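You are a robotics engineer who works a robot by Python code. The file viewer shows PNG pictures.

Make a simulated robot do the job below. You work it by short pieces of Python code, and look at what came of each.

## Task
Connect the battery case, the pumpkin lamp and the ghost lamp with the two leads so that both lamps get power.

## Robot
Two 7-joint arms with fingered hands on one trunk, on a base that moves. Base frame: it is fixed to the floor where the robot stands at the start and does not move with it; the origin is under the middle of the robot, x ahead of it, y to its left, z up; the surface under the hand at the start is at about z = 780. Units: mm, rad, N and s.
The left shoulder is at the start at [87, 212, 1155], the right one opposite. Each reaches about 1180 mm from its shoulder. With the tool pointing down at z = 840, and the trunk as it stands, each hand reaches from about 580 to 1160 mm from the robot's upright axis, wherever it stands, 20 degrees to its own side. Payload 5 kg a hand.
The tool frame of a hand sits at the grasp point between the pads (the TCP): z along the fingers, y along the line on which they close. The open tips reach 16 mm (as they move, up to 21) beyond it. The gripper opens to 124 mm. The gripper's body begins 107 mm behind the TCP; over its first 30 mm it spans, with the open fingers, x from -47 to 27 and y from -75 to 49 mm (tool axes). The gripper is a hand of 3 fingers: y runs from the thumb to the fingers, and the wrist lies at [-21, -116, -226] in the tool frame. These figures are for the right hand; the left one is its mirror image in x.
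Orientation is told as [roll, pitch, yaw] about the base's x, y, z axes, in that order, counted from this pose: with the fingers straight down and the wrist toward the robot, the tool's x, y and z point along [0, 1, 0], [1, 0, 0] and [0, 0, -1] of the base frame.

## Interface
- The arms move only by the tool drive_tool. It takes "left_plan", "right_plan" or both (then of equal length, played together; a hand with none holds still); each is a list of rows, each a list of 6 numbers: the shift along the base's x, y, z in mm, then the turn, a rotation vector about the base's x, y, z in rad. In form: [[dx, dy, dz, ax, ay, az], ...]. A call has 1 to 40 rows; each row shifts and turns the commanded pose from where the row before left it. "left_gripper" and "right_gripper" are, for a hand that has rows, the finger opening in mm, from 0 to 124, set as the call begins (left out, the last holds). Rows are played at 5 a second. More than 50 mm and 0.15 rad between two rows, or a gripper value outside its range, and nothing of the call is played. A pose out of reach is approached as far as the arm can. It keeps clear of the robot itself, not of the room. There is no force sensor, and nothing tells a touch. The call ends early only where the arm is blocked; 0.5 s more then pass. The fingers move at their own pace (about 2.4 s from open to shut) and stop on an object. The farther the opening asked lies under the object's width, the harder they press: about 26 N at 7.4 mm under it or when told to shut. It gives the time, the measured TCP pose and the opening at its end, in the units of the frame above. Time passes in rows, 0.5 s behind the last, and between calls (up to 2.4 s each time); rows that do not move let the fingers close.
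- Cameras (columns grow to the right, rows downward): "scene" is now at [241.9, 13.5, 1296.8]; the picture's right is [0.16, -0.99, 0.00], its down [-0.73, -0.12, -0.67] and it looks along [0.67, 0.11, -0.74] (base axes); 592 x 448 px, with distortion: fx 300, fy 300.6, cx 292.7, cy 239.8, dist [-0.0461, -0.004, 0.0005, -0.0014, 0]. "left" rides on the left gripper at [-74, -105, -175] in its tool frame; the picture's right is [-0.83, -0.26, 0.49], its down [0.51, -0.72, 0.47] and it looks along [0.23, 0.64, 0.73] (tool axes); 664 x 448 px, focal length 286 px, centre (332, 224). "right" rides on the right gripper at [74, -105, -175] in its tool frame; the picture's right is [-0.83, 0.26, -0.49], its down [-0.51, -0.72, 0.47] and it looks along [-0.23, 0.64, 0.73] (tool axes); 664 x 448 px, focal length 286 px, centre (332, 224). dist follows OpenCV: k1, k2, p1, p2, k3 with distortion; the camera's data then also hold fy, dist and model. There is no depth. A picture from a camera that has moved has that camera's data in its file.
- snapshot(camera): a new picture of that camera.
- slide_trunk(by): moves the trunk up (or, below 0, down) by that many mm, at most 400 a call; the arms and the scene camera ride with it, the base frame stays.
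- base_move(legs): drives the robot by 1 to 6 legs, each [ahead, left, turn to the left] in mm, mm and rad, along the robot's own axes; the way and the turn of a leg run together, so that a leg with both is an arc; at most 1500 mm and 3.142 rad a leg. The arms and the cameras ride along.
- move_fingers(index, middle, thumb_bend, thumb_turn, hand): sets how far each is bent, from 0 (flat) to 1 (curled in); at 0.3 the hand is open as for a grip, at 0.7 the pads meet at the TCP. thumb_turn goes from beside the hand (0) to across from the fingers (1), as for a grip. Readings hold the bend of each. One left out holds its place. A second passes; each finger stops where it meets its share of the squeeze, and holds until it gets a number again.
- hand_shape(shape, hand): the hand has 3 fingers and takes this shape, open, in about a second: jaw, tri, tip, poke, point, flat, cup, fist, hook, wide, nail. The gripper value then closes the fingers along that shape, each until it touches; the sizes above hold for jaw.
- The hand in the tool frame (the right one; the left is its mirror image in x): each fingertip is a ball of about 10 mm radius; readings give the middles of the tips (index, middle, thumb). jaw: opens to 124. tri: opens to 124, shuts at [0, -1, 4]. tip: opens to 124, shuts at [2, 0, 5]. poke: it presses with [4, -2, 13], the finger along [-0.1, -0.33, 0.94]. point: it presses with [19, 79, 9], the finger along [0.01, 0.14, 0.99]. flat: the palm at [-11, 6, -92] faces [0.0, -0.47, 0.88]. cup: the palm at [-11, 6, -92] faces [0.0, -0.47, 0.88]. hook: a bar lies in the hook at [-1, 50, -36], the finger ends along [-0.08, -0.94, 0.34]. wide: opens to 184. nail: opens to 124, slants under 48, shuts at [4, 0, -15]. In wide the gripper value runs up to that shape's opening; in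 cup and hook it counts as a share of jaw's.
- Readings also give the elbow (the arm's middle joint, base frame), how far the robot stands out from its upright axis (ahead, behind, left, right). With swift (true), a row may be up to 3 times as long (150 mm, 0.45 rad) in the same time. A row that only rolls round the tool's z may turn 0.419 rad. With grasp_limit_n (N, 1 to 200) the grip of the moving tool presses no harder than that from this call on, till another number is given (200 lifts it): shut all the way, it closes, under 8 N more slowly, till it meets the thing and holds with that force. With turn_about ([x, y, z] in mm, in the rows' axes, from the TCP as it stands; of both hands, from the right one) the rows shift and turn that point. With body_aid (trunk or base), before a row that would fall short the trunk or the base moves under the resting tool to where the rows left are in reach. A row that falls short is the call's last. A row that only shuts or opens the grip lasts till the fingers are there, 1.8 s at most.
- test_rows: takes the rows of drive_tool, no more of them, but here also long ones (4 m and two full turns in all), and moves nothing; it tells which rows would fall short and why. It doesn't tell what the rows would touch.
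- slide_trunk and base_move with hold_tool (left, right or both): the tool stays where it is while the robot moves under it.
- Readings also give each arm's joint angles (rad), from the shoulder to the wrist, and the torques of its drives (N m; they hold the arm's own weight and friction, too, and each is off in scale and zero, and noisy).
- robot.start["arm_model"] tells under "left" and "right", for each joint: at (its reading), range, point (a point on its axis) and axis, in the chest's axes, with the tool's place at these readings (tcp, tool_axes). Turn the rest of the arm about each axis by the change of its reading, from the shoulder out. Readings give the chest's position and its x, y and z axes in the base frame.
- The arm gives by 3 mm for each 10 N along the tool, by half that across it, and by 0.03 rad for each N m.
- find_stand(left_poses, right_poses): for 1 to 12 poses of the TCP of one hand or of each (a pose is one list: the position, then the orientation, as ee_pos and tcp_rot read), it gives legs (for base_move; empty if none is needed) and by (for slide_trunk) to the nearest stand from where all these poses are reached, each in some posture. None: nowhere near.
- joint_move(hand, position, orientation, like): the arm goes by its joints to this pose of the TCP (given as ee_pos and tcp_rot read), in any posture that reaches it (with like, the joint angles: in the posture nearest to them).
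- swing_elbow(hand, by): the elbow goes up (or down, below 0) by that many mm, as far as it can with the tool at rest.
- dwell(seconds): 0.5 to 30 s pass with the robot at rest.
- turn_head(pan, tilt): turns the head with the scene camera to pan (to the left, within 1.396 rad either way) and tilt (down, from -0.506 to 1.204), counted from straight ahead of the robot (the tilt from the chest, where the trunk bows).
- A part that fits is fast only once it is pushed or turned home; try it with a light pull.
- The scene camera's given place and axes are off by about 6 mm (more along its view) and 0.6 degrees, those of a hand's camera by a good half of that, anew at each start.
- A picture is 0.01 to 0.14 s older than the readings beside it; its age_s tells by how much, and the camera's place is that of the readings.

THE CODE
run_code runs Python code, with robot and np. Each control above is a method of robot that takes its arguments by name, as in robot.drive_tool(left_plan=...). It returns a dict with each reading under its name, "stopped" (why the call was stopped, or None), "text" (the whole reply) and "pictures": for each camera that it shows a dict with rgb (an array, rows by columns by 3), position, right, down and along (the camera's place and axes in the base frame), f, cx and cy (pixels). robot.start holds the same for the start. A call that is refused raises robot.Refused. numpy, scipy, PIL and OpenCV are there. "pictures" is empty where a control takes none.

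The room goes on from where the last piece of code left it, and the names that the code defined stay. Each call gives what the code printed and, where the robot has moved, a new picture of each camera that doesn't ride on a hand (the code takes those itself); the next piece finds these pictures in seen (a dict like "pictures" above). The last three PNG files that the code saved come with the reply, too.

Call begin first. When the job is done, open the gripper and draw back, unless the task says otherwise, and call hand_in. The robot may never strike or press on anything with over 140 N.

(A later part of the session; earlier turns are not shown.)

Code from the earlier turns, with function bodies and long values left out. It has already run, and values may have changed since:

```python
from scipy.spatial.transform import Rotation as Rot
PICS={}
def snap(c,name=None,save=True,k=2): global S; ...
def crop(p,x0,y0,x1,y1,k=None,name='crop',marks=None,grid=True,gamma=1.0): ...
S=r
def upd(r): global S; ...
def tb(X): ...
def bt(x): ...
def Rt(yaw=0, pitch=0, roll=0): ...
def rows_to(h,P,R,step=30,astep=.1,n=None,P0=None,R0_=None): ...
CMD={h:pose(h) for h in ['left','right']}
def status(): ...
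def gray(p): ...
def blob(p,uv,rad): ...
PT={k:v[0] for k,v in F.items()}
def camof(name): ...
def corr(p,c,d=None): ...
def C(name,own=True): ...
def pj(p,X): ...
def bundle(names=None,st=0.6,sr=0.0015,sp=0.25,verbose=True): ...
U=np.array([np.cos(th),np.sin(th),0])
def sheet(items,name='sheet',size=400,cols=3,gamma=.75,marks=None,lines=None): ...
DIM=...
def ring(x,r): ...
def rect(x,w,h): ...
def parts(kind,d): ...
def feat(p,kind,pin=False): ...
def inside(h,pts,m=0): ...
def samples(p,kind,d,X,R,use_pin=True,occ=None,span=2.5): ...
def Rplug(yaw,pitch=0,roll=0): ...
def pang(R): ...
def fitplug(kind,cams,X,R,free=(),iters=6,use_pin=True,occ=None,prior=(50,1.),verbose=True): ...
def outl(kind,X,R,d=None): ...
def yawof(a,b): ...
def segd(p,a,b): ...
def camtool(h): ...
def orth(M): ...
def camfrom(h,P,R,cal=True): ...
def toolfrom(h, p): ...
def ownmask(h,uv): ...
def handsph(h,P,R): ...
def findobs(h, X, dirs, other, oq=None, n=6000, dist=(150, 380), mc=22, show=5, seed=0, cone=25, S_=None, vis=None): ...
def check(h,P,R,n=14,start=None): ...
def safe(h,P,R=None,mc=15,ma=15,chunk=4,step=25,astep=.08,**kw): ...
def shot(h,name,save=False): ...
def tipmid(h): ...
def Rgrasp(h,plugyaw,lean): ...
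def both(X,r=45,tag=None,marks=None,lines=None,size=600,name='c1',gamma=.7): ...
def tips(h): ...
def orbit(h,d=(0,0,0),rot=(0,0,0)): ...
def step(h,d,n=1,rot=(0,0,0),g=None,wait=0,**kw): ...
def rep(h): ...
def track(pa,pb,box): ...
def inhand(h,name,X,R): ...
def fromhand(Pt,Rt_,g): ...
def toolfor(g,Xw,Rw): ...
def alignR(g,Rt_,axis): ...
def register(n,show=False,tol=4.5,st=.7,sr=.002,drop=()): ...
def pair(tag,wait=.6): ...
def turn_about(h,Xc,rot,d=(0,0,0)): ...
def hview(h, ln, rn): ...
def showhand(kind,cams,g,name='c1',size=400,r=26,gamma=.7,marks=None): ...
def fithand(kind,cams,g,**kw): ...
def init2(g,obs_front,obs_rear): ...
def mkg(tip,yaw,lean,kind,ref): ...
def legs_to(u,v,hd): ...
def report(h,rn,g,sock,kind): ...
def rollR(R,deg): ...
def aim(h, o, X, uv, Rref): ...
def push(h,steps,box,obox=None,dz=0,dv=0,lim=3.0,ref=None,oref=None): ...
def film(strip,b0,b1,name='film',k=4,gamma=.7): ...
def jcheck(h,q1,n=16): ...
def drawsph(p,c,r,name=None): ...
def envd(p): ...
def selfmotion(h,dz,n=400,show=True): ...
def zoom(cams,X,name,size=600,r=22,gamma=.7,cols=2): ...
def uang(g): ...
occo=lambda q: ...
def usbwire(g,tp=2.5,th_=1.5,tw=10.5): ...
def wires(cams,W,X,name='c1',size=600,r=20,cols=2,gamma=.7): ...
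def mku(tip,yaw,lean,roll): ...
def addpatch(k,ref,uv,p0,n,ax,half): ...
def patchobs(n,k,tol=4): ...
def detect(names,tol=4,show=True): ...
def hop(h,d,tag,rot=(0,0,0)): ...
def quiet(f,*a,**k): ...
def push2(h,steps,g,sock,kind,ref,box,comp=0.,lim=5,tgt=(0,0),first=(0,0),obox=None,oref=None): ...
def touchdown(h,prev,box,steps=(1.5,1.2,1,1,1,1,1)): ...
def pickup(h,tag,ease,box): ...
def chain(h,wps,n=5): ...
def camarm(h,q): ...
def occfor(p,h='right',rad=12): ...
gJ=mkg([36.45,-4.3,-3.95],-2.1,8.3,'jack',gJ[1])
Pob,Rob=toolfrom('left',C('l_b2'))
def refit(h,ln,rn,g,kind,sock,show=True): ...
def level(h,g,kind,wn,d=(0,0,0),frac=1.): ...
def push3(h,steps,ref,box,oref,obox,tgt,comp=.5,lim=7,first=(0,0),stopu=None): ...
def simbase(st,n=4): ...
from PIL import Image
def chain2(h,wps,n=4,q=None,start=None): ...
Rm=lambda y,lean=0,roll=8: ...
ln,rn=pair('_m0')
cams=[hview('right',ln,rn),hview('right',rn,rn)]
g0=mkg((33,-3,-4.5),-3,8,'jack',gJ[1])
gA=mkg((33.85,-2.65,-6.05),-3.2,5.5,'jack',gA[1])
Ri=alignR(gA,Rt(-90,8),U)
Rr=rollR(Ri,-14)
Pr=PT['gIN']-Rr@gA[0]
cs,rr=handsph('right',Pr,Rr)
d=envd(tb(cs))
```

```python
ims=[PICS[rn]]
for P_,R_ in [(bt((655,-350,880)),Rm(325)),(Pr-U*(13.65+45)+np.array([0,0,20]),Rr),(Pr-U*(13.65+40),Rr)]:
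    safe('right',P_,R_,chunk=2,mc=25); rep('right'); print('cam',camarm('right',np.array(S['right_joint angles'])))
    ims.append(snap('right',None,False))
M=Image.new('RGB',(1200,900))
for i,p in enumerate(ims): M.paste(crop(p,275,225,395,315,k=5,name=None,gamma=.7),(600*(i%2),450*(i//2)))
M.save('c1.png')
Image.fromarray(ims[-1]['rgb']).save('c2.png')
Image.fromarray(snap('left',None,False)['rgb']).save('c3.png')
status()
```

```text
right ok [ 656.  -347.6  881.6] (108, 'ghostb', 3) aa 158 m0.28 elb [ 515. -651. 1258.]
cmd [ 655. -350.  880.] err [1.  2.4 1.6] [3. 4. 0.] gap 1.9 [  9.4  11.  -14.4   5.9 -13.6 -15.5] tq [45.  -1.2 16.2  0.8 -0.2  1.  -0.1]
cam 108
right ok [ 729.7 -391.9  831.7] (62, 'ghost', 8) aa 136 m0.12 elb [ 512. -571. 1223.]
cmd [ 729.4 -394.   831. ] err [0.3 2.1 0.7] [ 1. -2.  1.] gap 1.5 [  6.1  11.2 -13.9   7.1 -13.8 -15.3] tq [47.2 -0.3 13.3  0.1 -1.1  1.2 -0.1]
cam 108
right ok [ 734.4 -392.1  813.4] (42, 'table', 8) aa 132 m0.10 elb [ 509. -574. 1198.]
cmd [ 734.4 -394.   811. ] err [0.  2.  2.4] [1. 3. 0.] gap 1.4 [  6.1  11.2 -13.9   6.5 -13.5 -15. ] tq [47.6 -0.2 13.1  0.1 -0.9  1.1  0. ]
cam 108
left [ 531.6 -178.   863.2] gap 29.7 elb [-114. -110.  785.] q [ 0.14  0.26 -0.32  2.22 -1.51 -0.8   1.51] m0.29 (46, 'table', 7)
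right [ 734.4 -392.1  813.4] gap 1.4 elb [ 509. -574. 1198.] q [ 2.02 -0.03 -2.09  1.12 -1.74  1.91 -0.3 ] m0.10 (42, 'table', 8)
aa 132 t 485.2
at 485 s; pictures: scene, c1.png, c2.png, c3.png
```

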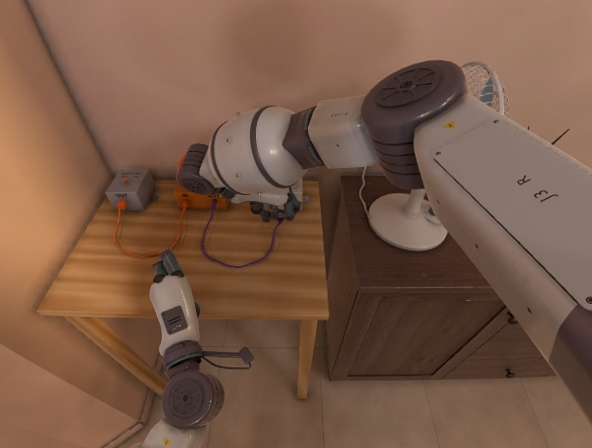

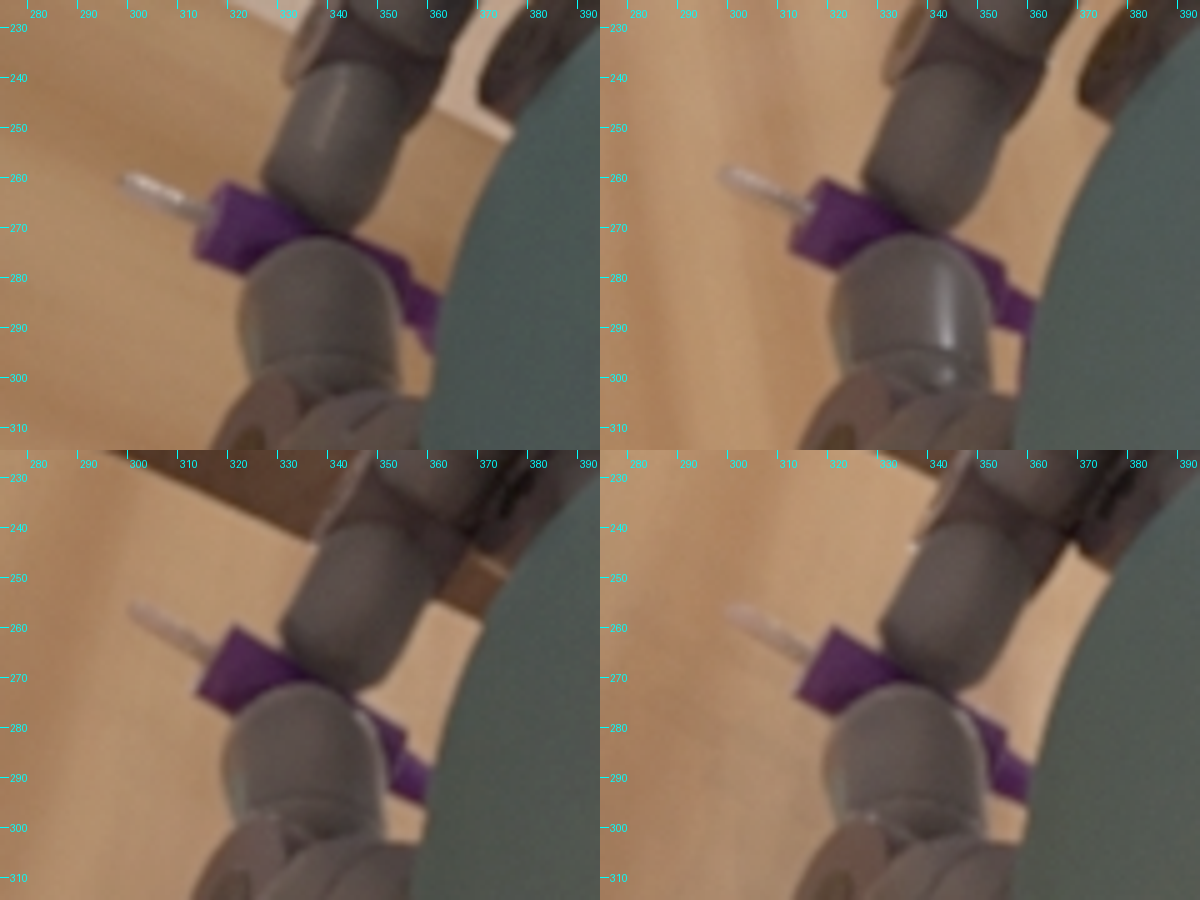

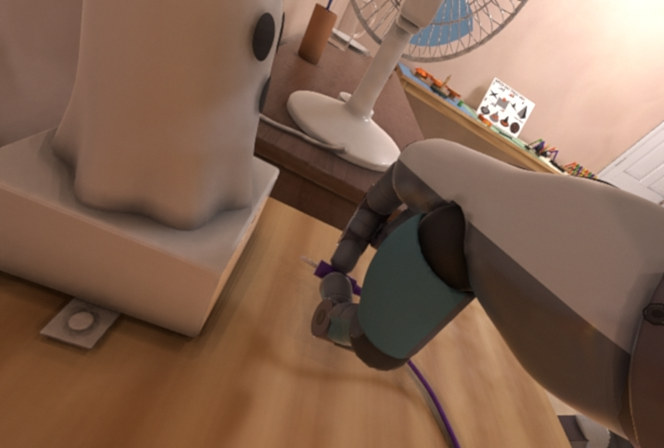

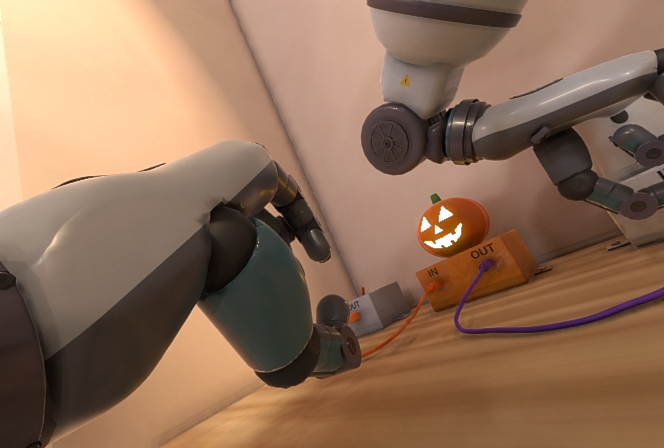

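```python
Po,Ro=aim('left',bt((590,-550,850)),PT['gIN'],(520,165),Rob)
print(tb(Po),check('left',Po,Ro))
Pm,Rm_=aim('left',bt((500,-480,880)),PT['gIN'],(520,165),Rob)
print(tb(Pm),check('left',Pm,Rm_))
q=chain2('left',[(Pm,Rm_),(Po,Ro)],n=4)
```

```text
[ 647.414 -341.34   868.579] (True, (24, 'dresser', 3), -7, np.float64(0.07))
[ 624.715 -302.161  879.871] (True, (49, 'table', 7), 12, np.float64(0.29))
 0.25 True [ 0.22  0.16 -0.37  2.2  -1.42 -0.83  1.24] m0.31 (55, 'table', 7) aa 99 [ -82. -157.  767.] cam 108
 0.50 True [ 0.29  0.07 -0.41  2.17 -1.38 -0.89  1.01] m0.35 (58, 'table', 3) aa 60 [ -44. -202.  757.] cam 108
 0.75 True [ 0.37 -0.03 -0.45  2.11 -1.36 -0.97  0.83] m0.37 (64, 'table', 3) aa 28 [  -5. -246.  754.] cam 108
 1.00 True [ 0.45 -0.12 -0.47  2.03 -1.38 -1.04  0.68] m0.28 (71, 'table', 3) aa 12 [  34. -289.  759.] cam 108
 0.25 True [ 0.48 -0.17 -0.48  1.95 -1.5  -1.1   0.75] m0.23 (63, 'table', 3) aa 14 [  48. -311.  764.] cam 108
 0.50 True [ 0.51 -0.21 -0.49  1.87 -1.61 -1.17  0.8 ] m0.19 (52, 'dresser', 3) aa 9 [  65. -331.  770.] cam 108
 0.75 True [ 0.55 -0.25 -0.49  1.77 -1.7  -1.25  0.86] m0.15 (37, 'dresser', 3) aa 1 [  83. -349.  777.] cam 108
 1.00 True [ 0.59 -0.29 -0.49  1.68 -1.78 -1.34  0.91] m0.11 (24, 'dresser', 3) aa -7 [ 103. -365.  785.] cam 108
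at 485 s; pictures: none, as the robot has not moved
```

```python
shot('right','r_m1'); register('r_m1')
c=[hview('right','r_m1','r_m1')]
g1=mkg((33.3,1.5,-6.05),5,5.5,'jack',gA[1])
g1=fithand('jack',c,g1,occ=[occfor(p) for p in c],use_pin=False,iters=8,prior=(1.,.05))
showhand('jack',c,g1,size=600)
Ri=alignR(g1,Rt(-90,8),U)
for roll in (-16,-12,-8):
    Rr_=rollR(Ri,roll); Pr_=PT['gIN']-Rr_@g1[0]
    print(roll,tb(Pr_).round(1))
    q=chain2('right',[(Pr_-U*(13.65+20),Rr_),(Pr_,Rr_)],n=1)
```

```text
r_m1 {'gL': 0.01} [-0.2  0.4  0.2] [-0.4 -0.1 -0.2]
jack front [17.75  4.57  0.78] tip [31.28  5.72  2.21] yaw 4.9 lean 6.0 [51]
-16 [ 789.6 -388.3  818. ]
 1.00 True [ 2.04 -0.05 -2.13  1.11 -1.8   1.87 -0.44] m0.14 (34, 'pumpkin', 3) aa 135 [ 508. -563. 1205.] cam 108
 1.00 True [ 2.02 -0.08 -2.14  0.97 -1.82  1.84 -0.54] m0.17 (3, 'ghostb', 5) aa 158 [ 504. -545. 1196.] cam 108
-12 [ 789.6 -388.2  818.2]
 1.00 True [ 2.04 -0.01 -2.1   1.15 -1.8   1.83 -0.42] m0.18 (37, 'ghostb', 5) aa 142 [ 511. -581. 1210.] cam 108
 1.00 True [ 2.03 -0.04 -2.11  1.02 -1.81  1.8  -0.51] m0.21 (3, 'ghostb', 5) aa 171 [ 508. -564. 1202.] cam 108
-8 [ 789.6 -388.1  818.4]
 1.00 True [ 2.05  0.03 -2.07  1.2  -1.79  1.78 -0.41] m0.22 (36, 'ghost', 6) aa 150 [ 513. -600. 1215.] cam 108
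 1.00 True [ 2.04 -0.   -2.08  1.07 -1.8   1.76 -0.49] m0.25 (4, 'ghostb', 0) aa 179 [ 511. -582. 1207.] cam 108
at 485 s; pictures: c1.png
```

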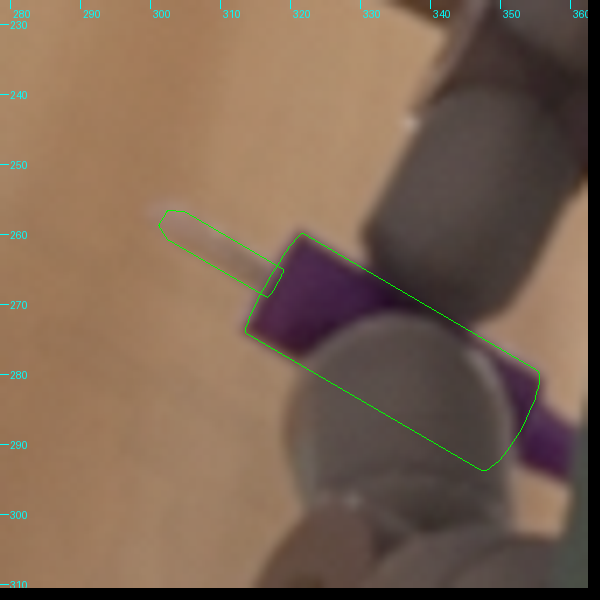

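```python
g1=mkg((33.9,0.8,-5.9),5.5,5.5,'jack',gA[1])
Ri=alignR(g1,Rt(-90,8),U); Rr=rollR(Ri,-13); Pr=PT['gIN']-Rr@g1[0]
safe('right',Pr-U*(13.65+18)+bt((0,-1.5,-1.5)),Rr,chunk=2,mc=18,step=10,astep=.04); rep('right')
for o,uv in [((590,-550,850),(520,165)),((580,-545,850),(520,165)),((575,-545,850),(540,150)),((585,-545,850),(560,140))]:
    Po,Ro=aim('left',bt(o),PT['gIN'],uv,Rob)
    print(o,uv,tb(Po).round(),check('left',Po,Ro))
Image.fromarray(snap('right',None,False)['rgb']).save('c2.png')
```

```text
right ok [ 757.1 -395.9  809.2] (32, 'ghost', 6) aa 140 m0.19 elb [ 513. -580. 1203.]
cmd [ 756.5 -396.8  810. ] err [ 0.5  0.9 -0.8] [-1.  1.  4.] gap 1.4 [  6.1  11.2 -13.9   4.8 -13.3 -15.3] tq [47.8 -2.1 14.5 -0.5 -1.   1.3 -0. ]
(590, -550, 850) (520, 165) [ 647. -341.  869.] (True, (23, 'dresser', 3), 15, np.float64(0.07))
(580, -545, 850) (520, 165) [ 645. -339.  869.] (True, (25, 'dresser', 3), 19, np.float64(0.09))
(575, -545, 850) (540, 150) [ 630. -336.  871.] (True, (25, 'dresser', 3), 31, np.float64(0.07))
(585, -545, 850) (560, 140) [ 626. -333.  875.] (True, (25, 'dresser', 3), 29, np.float64(0.05))
at 487 s; pictures: scene, c2.png
```

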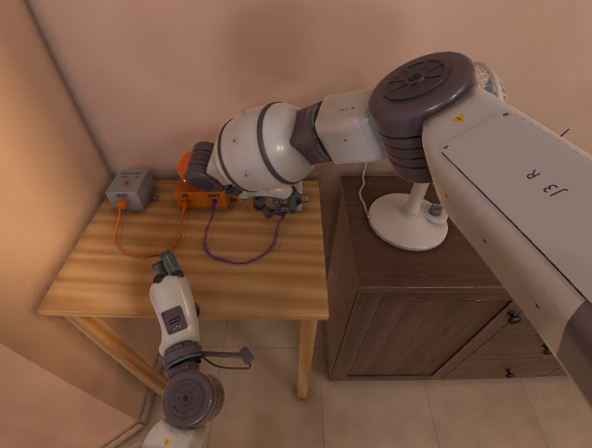

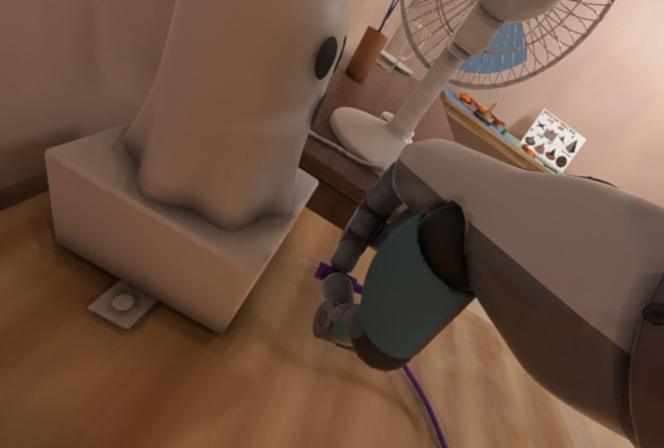

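```python
Pm,Rm_=aim('left',bt((490,-470,885)),PT['gIN'],(535,155),Rob)
safe('left',Pm,Rm_,chunk=2,mc=20,ma=20)
Po,Ro=aim('left',bt((578,-545,854)),PT['gIN'],(535,155),Rob)
safe('left',Po,Ro,chunk=2,mc=20,ma=18)
ln,rn=pair('_m2')
Image.fromarray(PICS[ln]['rgb']).save('c2.png')
g2,e=refit('right',ln,rn,g1,'jack','gIN')
status()
```

```text
Traceback (most recent call last):
  File "code141", line 2, in <module>
    safe('left',Pm,Rm_,chunk=2,mc=20,ma=20)
    ~~~~^^^^^^^^^^^^^^^^^^^^^^^^^^^^^^^^^^^
  File "code28", line 13, in safe
    assert c[1][0]>=mc and c[2]>=ma,('path',c)
           ^^^^^^^^^^^^^^^^^^^^^^^^
AssertionError: ('path', (True, (49, 'table', 7), 13, np.float64(0.29)))
at 487 s; pictures: none, as the robot has not moved
```

```python
Po,Ro=aim('left',bt((576,-545,852)),PT['gIN'],(538,152),Rob)
for o in [(470,-480,860),(480,-500,865)]:
    Pm,Rm_=aim('left',bt(o),PT['gIN'],(545,150),Rob)
    print(o,tb(Pm).round())
    q=chain2('left',[(Pm,Rm_),(Po,Ro)],n=4)
```

```text
(470, -480, 860) [ 587. -298.  877.]
 0.25 True [ 0.2   0.17 -0.38  2.2  -1.48 -0.85  1.28] m0.31 (53, 'table', 7) aa 114 [ -91. -155.  769.] cam 108
 0.50 True [ 0.25  0.08 -0.42  2.17 -1.48 -0.9   1.1 ] m0.34 (54, 'table', 3) aa 86 [ -64. -199.  760.] cam 108
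 0.75 True [ 0.31 -0.02 -0.47  2.12 -1.51 -0.96  0.95] m0.39 (50, 'table', 3) aa 60 [ -36. -243.  756.] cam 108
 1.00 True [ 0.36 -0.11 -0.5   2.05 -1.56 -1.03  0.82] m0.30 (51, 'table', 3) aa 42 [  -8. -285.  758.] cam 108
 0.25 True [ 0.41 -0.16 -0.5   1.97 -1.63 -1.09  0.84] m0.24 (49, 'table', 3) aa 35 [  13. -311.  762.] cam 108
 0.50 True [ 0.45 -0.21 -0.5   1.89 -1.7  -1.16  0.86] m0.19 (48, 'dresser', 3) aa 31 [  36. -334.  768.] cam 108
 0.75 True [ 0.5  -0.26 -0.49  1.81 -1.76 -1.23  0.88] m0.14 (36, 'dresser', 3) aa 30 [  59. -355.  776.] cam 108
 1.00 True [ 0.55 -0.31 -0.47  1.72 -1.82 -1.31  0.9 ] m0.09 (27, 'dresser', 3) aa 29 [  84. -375.  785.] cam 108
(480, -500, 865) [ 586. -311.  880.]
 0.25 True [ 0.2   0.15 -0.38  2.2  -1.48 -0.86  1.27] m0.31 (54, 'table', 7) aa 113 [ -89. -163.  767.] cam 108
 0.50 True [ 0.26  0.04 -0.44  2.16 -1.5  -0.93  1.08] m0.35 (55, 'table', 3) aa 82 [ -60. -215.  759.] cam 108
 0.75 True [ 0.32 -0.06 -0.48  2.1  -1.55 -1.01  0.93] m0.34 (54, 'table', 3) aa 57 [ -30. -266.  758.] cam 108
 1.00 True [ 0.38 -0.16 -0.51  2.01 -1.62 -1.08  0.81] m0.24 (56, 'table', 3) aa 36 [   1. -313.  763.] cam 108
 0.25 True [ 0.42 -0.2  -0.51  1.95 -1.68 -1.13  0.83] m0.20 (53, 'table', 3) aa 32 [  20. -331.  767.] cam 108
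 0.50 True [ 0.46 -0.24 -0.5   1.87 -1.73 -1.19  0.86] m0.16 (44, 'dresser', 3) aa 29 [  41. -347.  772.] cam 108
 0.75 True [ 0.5  -0.28 -0.49  1.8  -1.78 -1.24  0.88] m0.12 (35, 'dresser', 3) aa 29 [  62. -362.  778.] cam 108
 1.00 True [ 0.55 -0.31 -0.47  1.72 -1.82 -1.3   0.9 ] m0.09 (27, 'dresser', 3) aa 29 [  83. -376.  786.] cam 108
at 487 s; pictures: none, as the robot has not moved
```

```python
Pm,Rm_=aim('left',bt((470,-480,862)),PT['gIN'],(545,150),Rob)
safe('left',Pm,Rm_,chunk=2,mc=20,ma=20)
safe('left',Po,Ro,chunk=2,mc=20,ma=18)
ln,rn=pair('_m2')
Image.fromarray(PICS[ln]['rgb']).save('c2.png')
g2,e=refit('right',ln,rn,g1,'jack','gIN')
status()
```

```text
left ok [ 587.6 -299.   876.5] (50, 'table', 3) aa 43 m0.46 elb [  61. -176.  755.]
left ok [ 631.6 -336.7  872.3] (27, 'dresser', 3) aa 29 m0.34 elb [ 166. -249.  778.]
l_m2 {'gR': 0.02, 'fB': 0.27, 'fPO': 0.06, 'fPI': 0.26} [-0.6  0.3  0.1] [-0.6 -0.5 -0.2]
r_m2 {'gL': 0.01} [-0.1 -0.3 -0.2] [ 0.3 -0.1 -0. ]
jack front [18.75 -2.09 -4.58] tip [32.1  -3.04 -1.86] yaw -4.1 lean 11.5 [61, 69]
tip-sock [-19.59   2.78  -5.53] ang [  8.14  -7.85 -13.03] tool-cmd [0.21 1.48 0.85]
left [ 633.2 -338.5  869.7] gap 29.7 elb [ 166. -249.  778.] q [ 0.75 -0.03 -0.76  1.72 -1.52 -1.67  0.87] m0.34 (27, 'dresser', 3)
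right [ 756.6 -394.5  810. ] gap 0.6 elb [ 512. -581. 1205.] q [ 2.04 -0.01 -2.11  1.15 -1.8   1.83 -0.44] m0.18 (33, 'ghost', 6)
aa 28 t 492.4
at 492 s; pictures: scene, c2.png, c1.png
```

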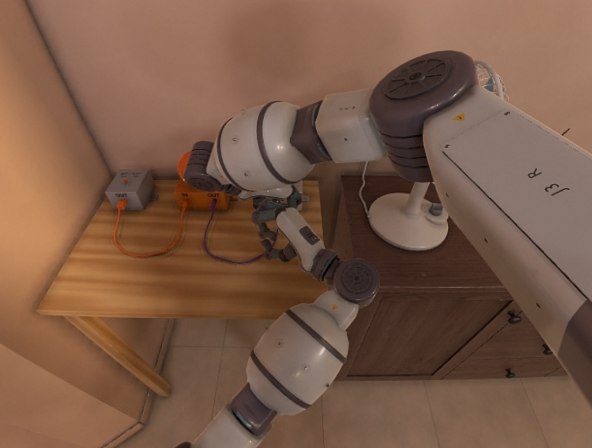

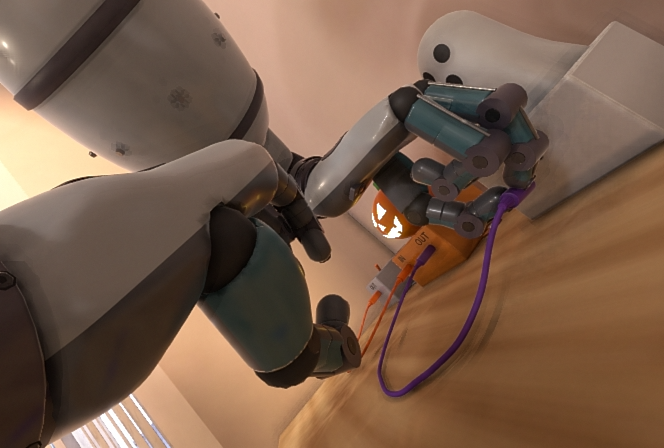

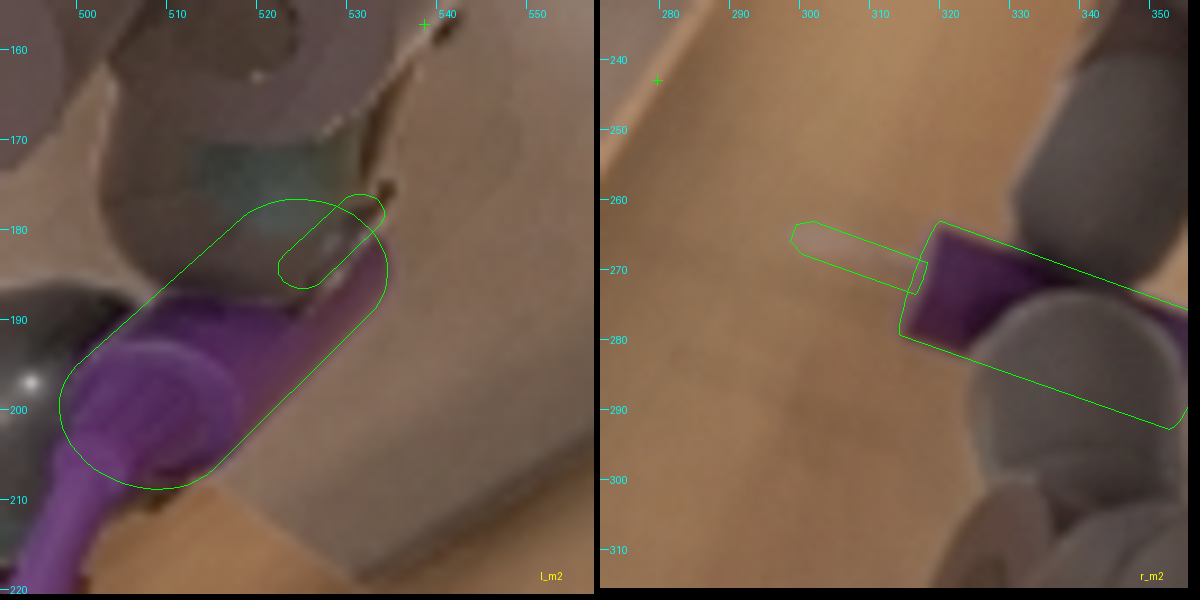

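```python
rep('right')
M=Image.new('RGB',(1400,700))
M.paste(crop(PICS[ln],480,130,580,230,k=7,name=None,gamma=.6),(0,0))
M.paste(crop(PICS[rn],270,220,370,320,k=7,name=None,gamma=.7),(700,0))
M.save('c1.png')
```

```text
cmd [ 756.5 -396.8  810. ] err [0.1 2.3 0. ] [-1. -1.  5.] gap 0.6 [  6.1  11.2 -13.9   3.  -11.8 -15.9] tq [49.3 -0.6 14.5  0.2 -1.1  1.  -0. ]
at 492 s; pictures: c1.png
```

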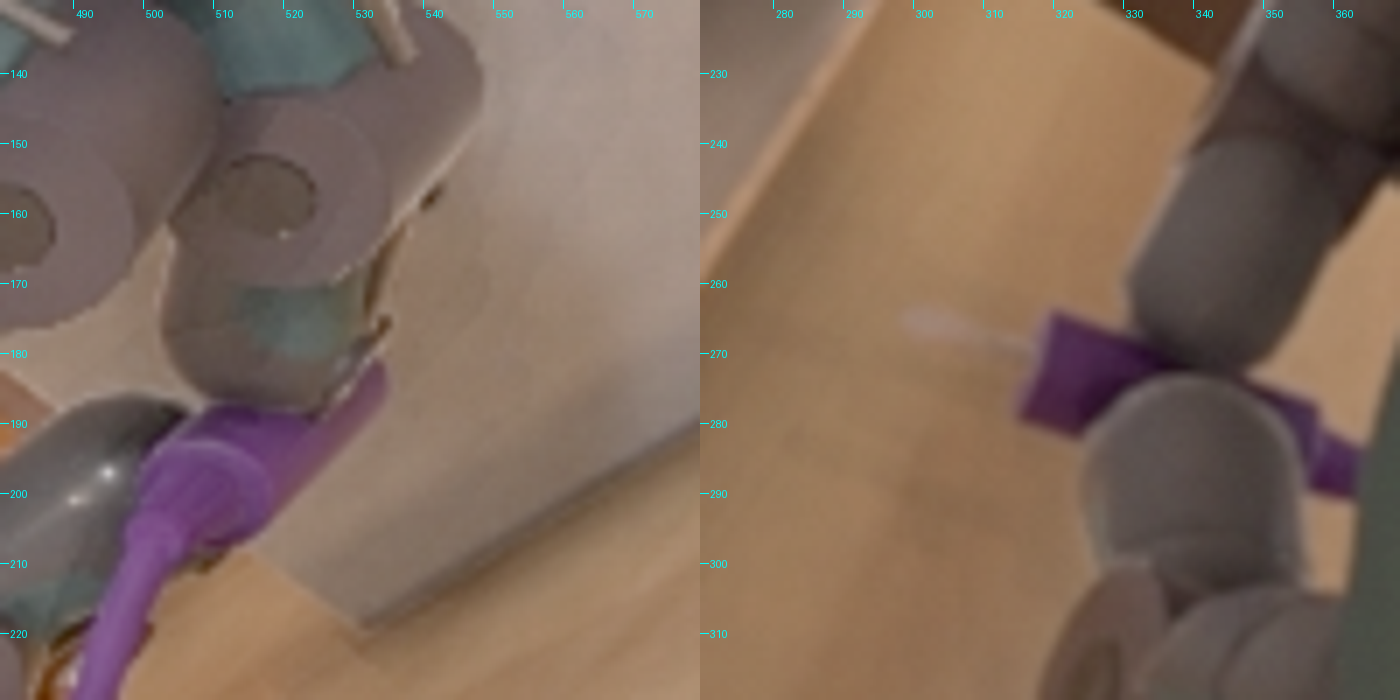

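```python
ref=PICS[rn]; strip=[]
for i in range(6):
    upd(robot.dwell(seconds=.7)); p=snap('right',None,False); po=snap('left',None,False)
    print(S['clock'],S['right_finger_gap'],np.array(S['right_fingertips'])[[0,2]].ravel(),S['right_bend'],track(ref,p,(308,258,328,286)),track(PICS[ln],po,(497,187,537,212)))
    strip.append((p,po))
film(strip,(285,240,375,305),(485,150,560,215),k=5)
```

```text
493.1 0.6 [  6.1  11.2 -13.9   3.  -11.8 -15.9] [0.74, 1.0, 0.53, 1.0] [-0.06 -0.02  1.  ] [-0.06 -0.2   0.99]
493.8 0.6 [  6.1  11.2 -13.9   3.  -11.8 -15.9] [0.74, 1.0, 0.53, 1.0] [-0.02  0.    1.  ] [-0.04 -0.17  0.99]
494.5 0.6 [  6.1  11.2 -13.9   3.  -11.8 -15.9] [0.74, 1.0, 0.53, 1.0] [-0.02 -0.    1.  ] [-0.05 -0.19  0.99]
495.2 0.6 [  6.1  11.2 -13.9   3.  -11.8 -15.9] [0.74, 1.0, 0.53, 1.0] [-0.    0.01  1.  ] [-0.05 -0.13  0.99]
495.9 0.6 [  6.1  11.2 -13.9   3.  -11.8 -15.9] [0.74, 1.0, 0.53, 1.0] [-0.02  0.01  1.  ] [-0.04 -0.18  0.99]
496.6 0.6 [  6.1  11.2 -13.9   3.  -11.8 -15.9] [0.74, 1.0, 0.53, 1.0] [-0.02 -0.    1.  ] [-0.03 -0.14  0.99]
at 497 s; pictures: scene, film.png
```

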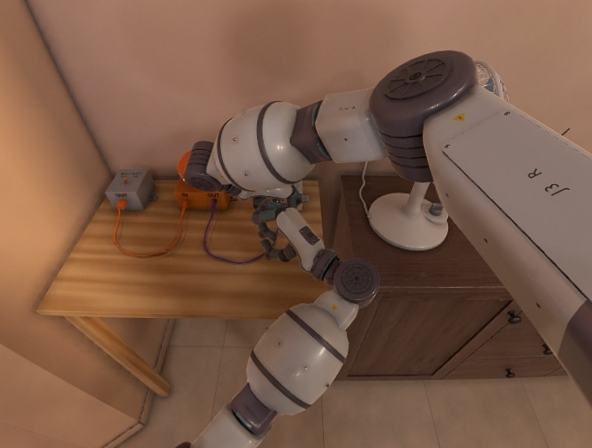

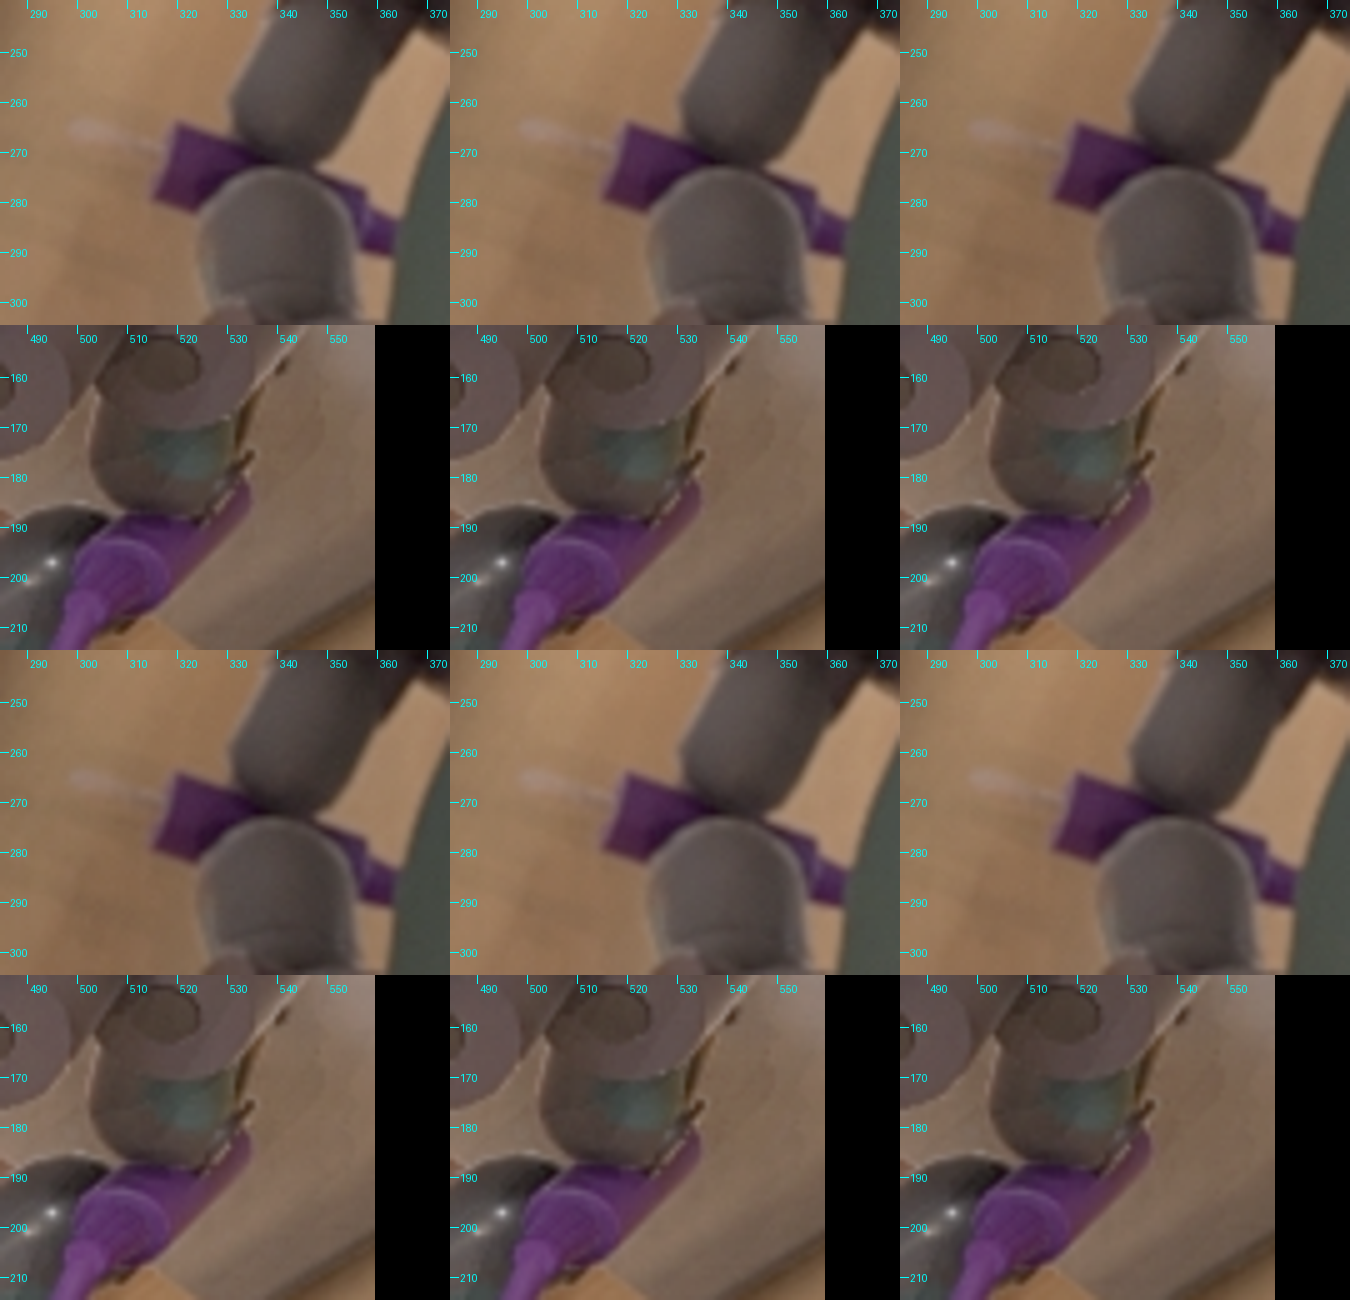

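```python
for o,uv in [((620,-600,856),(538,152)),((640,-620,856),(560,150)),((620,-600,856),(580,150)),((660,-620,856),(590,170)),((600,-580,852),(540,150)),((650,-600,856),(600,120))]:
    Po_,Ro_=aim('left',bt(o),PT['gIN'],uv,Rob)
    d=np.array(o)-tb(PT['gIN'])
    print(o,uv,'ang %.0f D %.0f'%(np.degrees(np.arctan2(-d[1],-d[0])),np.linalg.norm(d)),tb(Po_).round(),check('left',Po_,Ro_), robot.test_rows(left_plan=rows_to('left',Po_,Ro_,n=6))['text'][:60])
```

```text
(620, -600, 856) (538, 152) ang 48 D 283 [ 623. -384.  877.] (True, (22, 'dresser', 3), 30, np.float64(0.12)) every row is in reach
left fingertips at the last pose, as n
(640, -620, 856) (560, 150) ang 54 D 286 [ 615. -406.  886.] (True, (0, 'fanb', 3), 31, np.float64(0.02)) every row is in reach
left fingertips at the last pose, as n
(620, -600, 856) (580, 150) ang 48 D 283 [ 611. -386.  891.] (True, (22, 'dresser', 3), 31, np.float64(0.07)) every row is in reach
left fingertips at the last pose, as n
(660, -620, 856) (590, 170) ang 57 D 275 [ 624. -411.  903.] (True, (-2, 'fanb', 3), 30, np.float64(0.02)) every row is in reach
left fingertips at the last pose, as n
(600, -580, 852) (540, 150) ang 42 D 283 [ 623. -365.  874.] (True, (21, 'dresser', 3), 30, np.float64(0.2)) every row is in reach
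left fingertips at the last pose, as n
(650, -600, 856) (600, 120) ang 53 D 264 [ 609. -390.  890.] (True, (18, 'fanb', 3), 31, np.float64(0.02)) every row is in reach
left fingertips at the last pose, as n
at 497 s; pictures: scene
```

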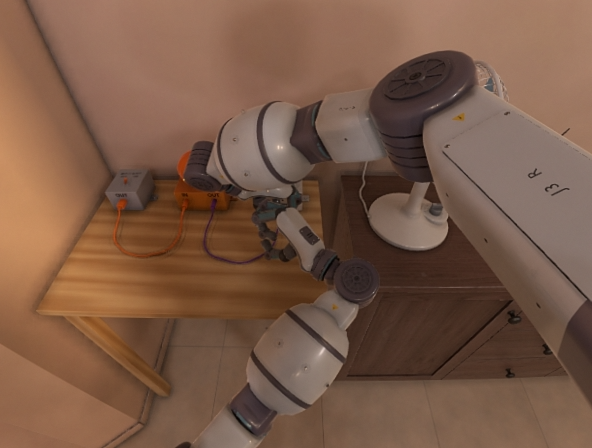

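```python
Po,Ro=aim('left',bt((620,-594,857)),PT['gIN'],(538,152),Rob)
safe('left',Po,Ro,chunk=2,mc=18,ma=18,step=15,astep=.05)
ln,rn=pair('_m3'); rep('right')
Image.fromarray(PICS[ln]['rgb']).save('c2.png')
g3,e=refit('right',ln,rn,g2,'jack','gIN')
```

```text
left ok [ 627.8 -380.4  875.8] (27, 'dresser', 3) aa 33 m0.01 elb [ 237. -286.  812.]
l_m3 {'gIN': 0.07, 'gL': 0.16, 'gR': 0.23, 'gM': 0.15, 'fB': 0.39, 'fPI': 0.17} [-0.6  0.3  0.9] [ 0.5  0.2 -0.3]
r_m3 {'gL': 0.0} [-0.1  0.   0. ] [-0.  -0.1 -0. ]
cmd [ 756.5 -396.8  810. ] err [1.2 1.3 0.4] [-1. -1.  5.] gap 0.5 [  6.1  11.2 -13.9   3.  -11.8 -15.9] tq [48.5 -0.6 13.5 -0.3 -0.9  1.4  0.1]
jack front [18.69 -2.2  -4.5 ] tip [32.04 -3.16 -1.78] yaw -4.1 lean 11.5 [60, 64]
tip-sock [-19.11   2.37  -5.72] ang [  8.15  -7.86 -13.01] tool-cmd [0.75 0.99 0.77]
at 499 s; pictures: scene, c2.png, c1.png
```

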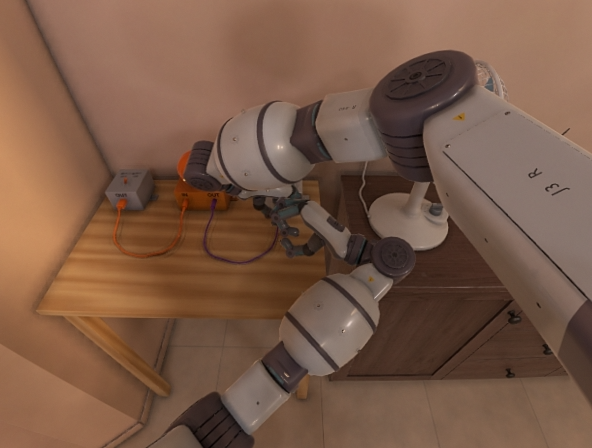

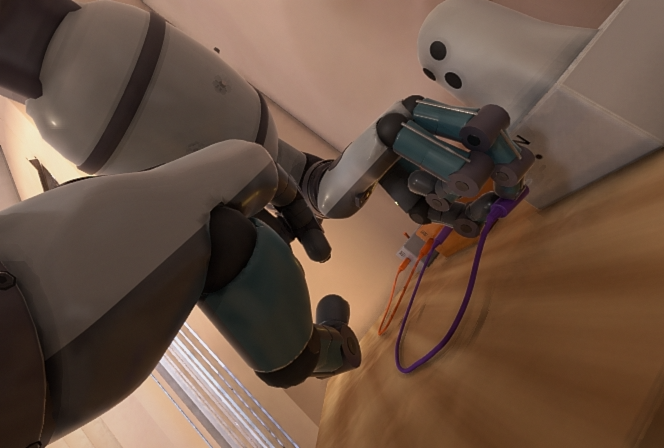

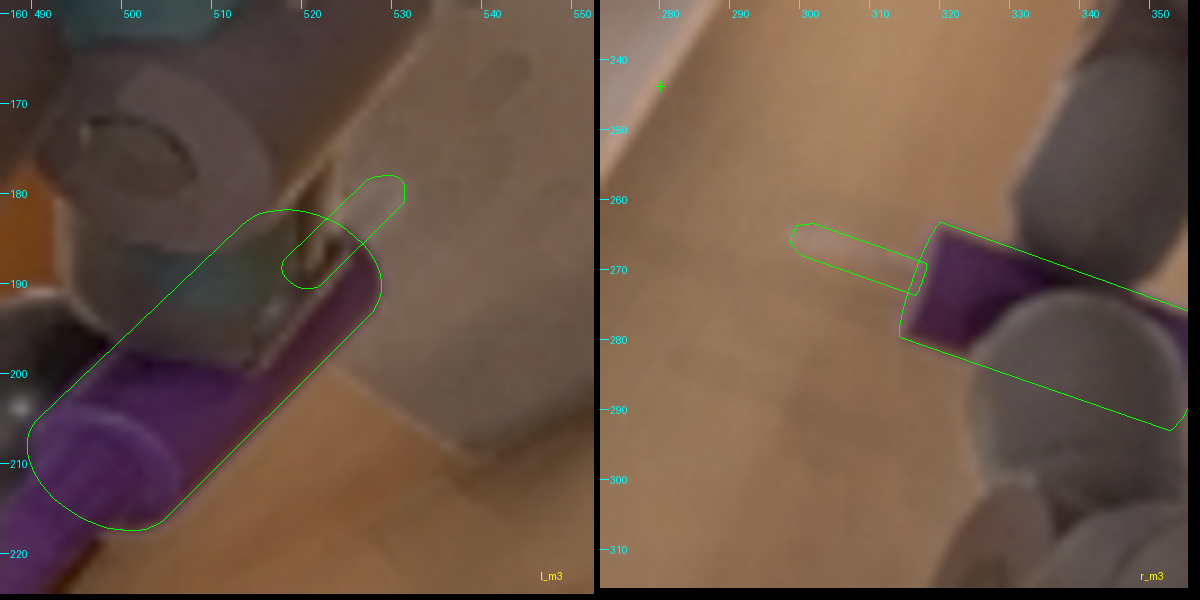

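```python
status()
Pt,Rt_=toolfrom('right',C(rn));X_,R_=fromhand(Pt,Rt_,g3);w=np.cross(R_[:,0],U)
Rn=Rot.from_rotvec(w).as_matrix()@CMD['right'][1]
for roll in (0,4,8):
    Rr_=rollR(Rn,roll); Pr_=PT['gIN']-Rr_@g3[0]
    print(roll,tb(Pr_).round(1))
    q=chain2('right',[(Pr_-U*(13.65+14),Rr_),(Pr_,Rr_)],n=1)
def enh(p,box,k=8,lo=2,hi=98):
    x0,y0,x1,y1=box;a=p['rgb'][y0:y1,x0:x1].astype(float);l=np.percentile(a,lo,axis=(0,1));h=np.percentile(a,hi,axis=(0,1))
    q=dict(p);b=p['rgb'].astype(float);q['rgb']=np.clip((b-l)/(h-l)*255,0,255).astype(np.uint8);return crop(q,*box,k=k,name=None)
M=Image.new('RGB',(1300,700));M.paste(enh(PICS[ln],(505,145,560,205),11),(0,0));M.paste(enh(PICS[rn],(270,230,330,290),11),(640,0));M.save('c1.png')
```

```text
left [ 627.6 -380.1  875.8] gap 29.7 elb [ 237. -286.  812.] q [ 0.92 -0.11 -0.86  1.5  -1.52 -2.    0.85] m0.01 (27, 'dresser', 3)
right [ 757.7 -395.5  810.4] gap 0.5 elb [ 513. -580. 1205.] q [ 2.04 -0.01 -2.11  1.15 -1.8   1.83 -0.44] m0.18 (32, 'ghost', 6)
aa 33 t 499.3
0 [ 790.1 -393.7  812.2]
 1.00 True [ 2.02 -0.03 -2.11  1.11 -1.81  1.86 -0.25] m0.15 (32, 'ghost', 8) aa 28 [ 510. -571. 1197.] cam 108
 1.00 True [ 2.01 -0.06 -2.11  1.   -1.82  1.83 -0.33] m0.17 (4, 'ghost', 8) aa 42 [ 507. -556. 1190.] cam 108
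4 [ 790.1 -393.2  812. ]
 1.00 True [ 2.03  0.01 -2.08  1.15 -1.8   1.82 -0.24] m0.19 (32, 'ghost', 8) aa 26 [ 513. -589. 1202.] cam 108
 1.00 True [ 2.02 -0.02 -2.08  1.04 -1.81  1.79 -0.31] m0.21 (4, 'ghost', 8) aa 42 [ 510. -574. 1196.] cam 108
8 [ 790.1 -392.6  811.9]
 1.00 True [ 2.04  0.05 -2.05  1.2  -1.79  1.77 -0.22] m0.24 (32, 'ghost', 8) aa 24 [ 514. -607. 1205.] cam 108
 1.00 True [ 2.02  0.02 -2.05  1.09 -1.8   1.75 -0.3 ] m0.25 (4, 'ghost', 8) aa 42 [ 513. -593. 1200.] cam 108
at 499 s; pictures: c1.png
```

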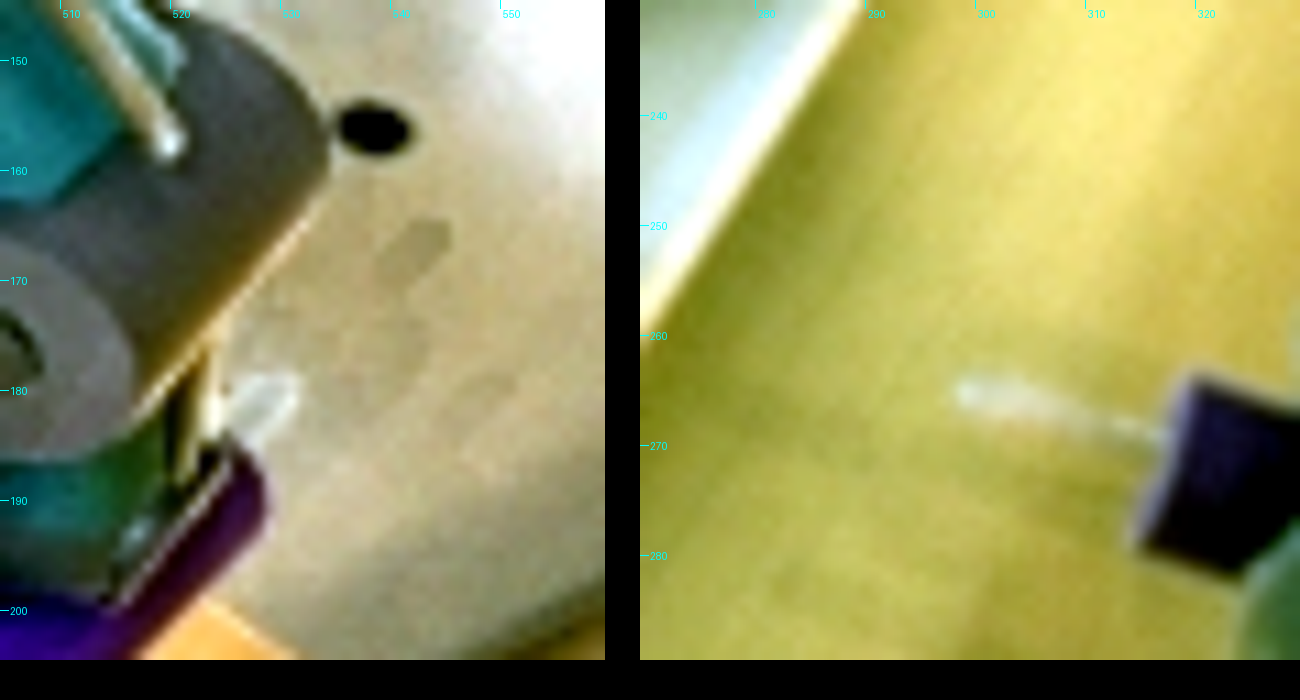

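```python
def viewpin(ln,rn,g,name='c2'):
    from PIL import ImageDraw
    Pt,Rt_=toolfrom('right',C(rn));X,R=fromhand(Pt,Rt_,g);tip=X+R[:,0]*DIM['jack']['Lp']
    M=Image.new('RGB',(1320,660))
    for i,n in enumerate((ln,rn)):
        uv=pj(C(n),tip);x,y=np.round(uv).astype(int);box=(x-30,y-30,x+30,y+30)
        im=enh(PICS[n],box,11);d=ImageDraw.Draw(im)
        for Q,col in ((tip,(255,0,0)),(PT['gIN'],(0,255,0)),(PT['gIN']-5*U,(0,160,0)),(PT['gIN']-10*U,(0,160,0))):
            a,b=pj(C(n),Q);A=(a-box[0]+.5)*11;B=(b-box[1]+.5)*11;d.line([A-6,B,A+6,B],fill=col);d.line([A,B-6,A,B+6],fill=col)
        M.paste(im,(660*i,0))
    M.save(name+'.png')
level('right',g3,'jack',rn,(8,-2.4,5.7),1.0)
ln,rn=pair('_m4'); rep('right')
g4,e=refit('right',ln,rn,g3,'jack','gIN')
viewpin(ln,rn,g4); status()
```

```text
l_m4 {'gIN': 0.07, 'gL': 0.14, 'gR': 0.23, 'gM': 0.18, 'fB': 0.44, 'fPI': 0.22} [-0.6  0.2  1. ] [ 0.4 -0.  -0.4]
r_m4 {'gL': 0.02} [-0.6 -0.2 -0.2] [ 0.3 -0.5 -0.2]
cmd [ 764.6 -394.8  811.4] err [-0.6  1.   0.7] [ 1. -2.  4.] gap 0.5 [  6.1  11.2 -13.9   3.  -11.8 -15.9] tq [47.3 -0.2 13.2 -0.  -0.9  1.3  0. ]
jack front [18.63 -2.21 -4.31] tip [31.98 -3.18 -1.64] yaw -4.2 lean 11.3 [73, 51]
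tip-sock [-11.53  -0.36  -0.01] ang [  0.2    0.2  -13.38] tool-cmd [0.34 0.68 0.89]
left [ 627.6 -380.1  875.8] gap 29.7 elb [ 237. -286.  812.] q [ 0.92 -0.11 -0.86  1.5  -1.52 -2.    0.85] m0.01 (27, 'dresser', 3)
right [ 764.  -393.9  812.1] gap 0.5 elb [ 512. -573. 1196.] q [ 2.02 -0.03 -2.11  1.1  -1.81  1.85 -0.26] m0.15 (29, 'ghost', 8)
aa 31 t 501.7
at 502 s; pictures: scene, c1.png, c2.png
```

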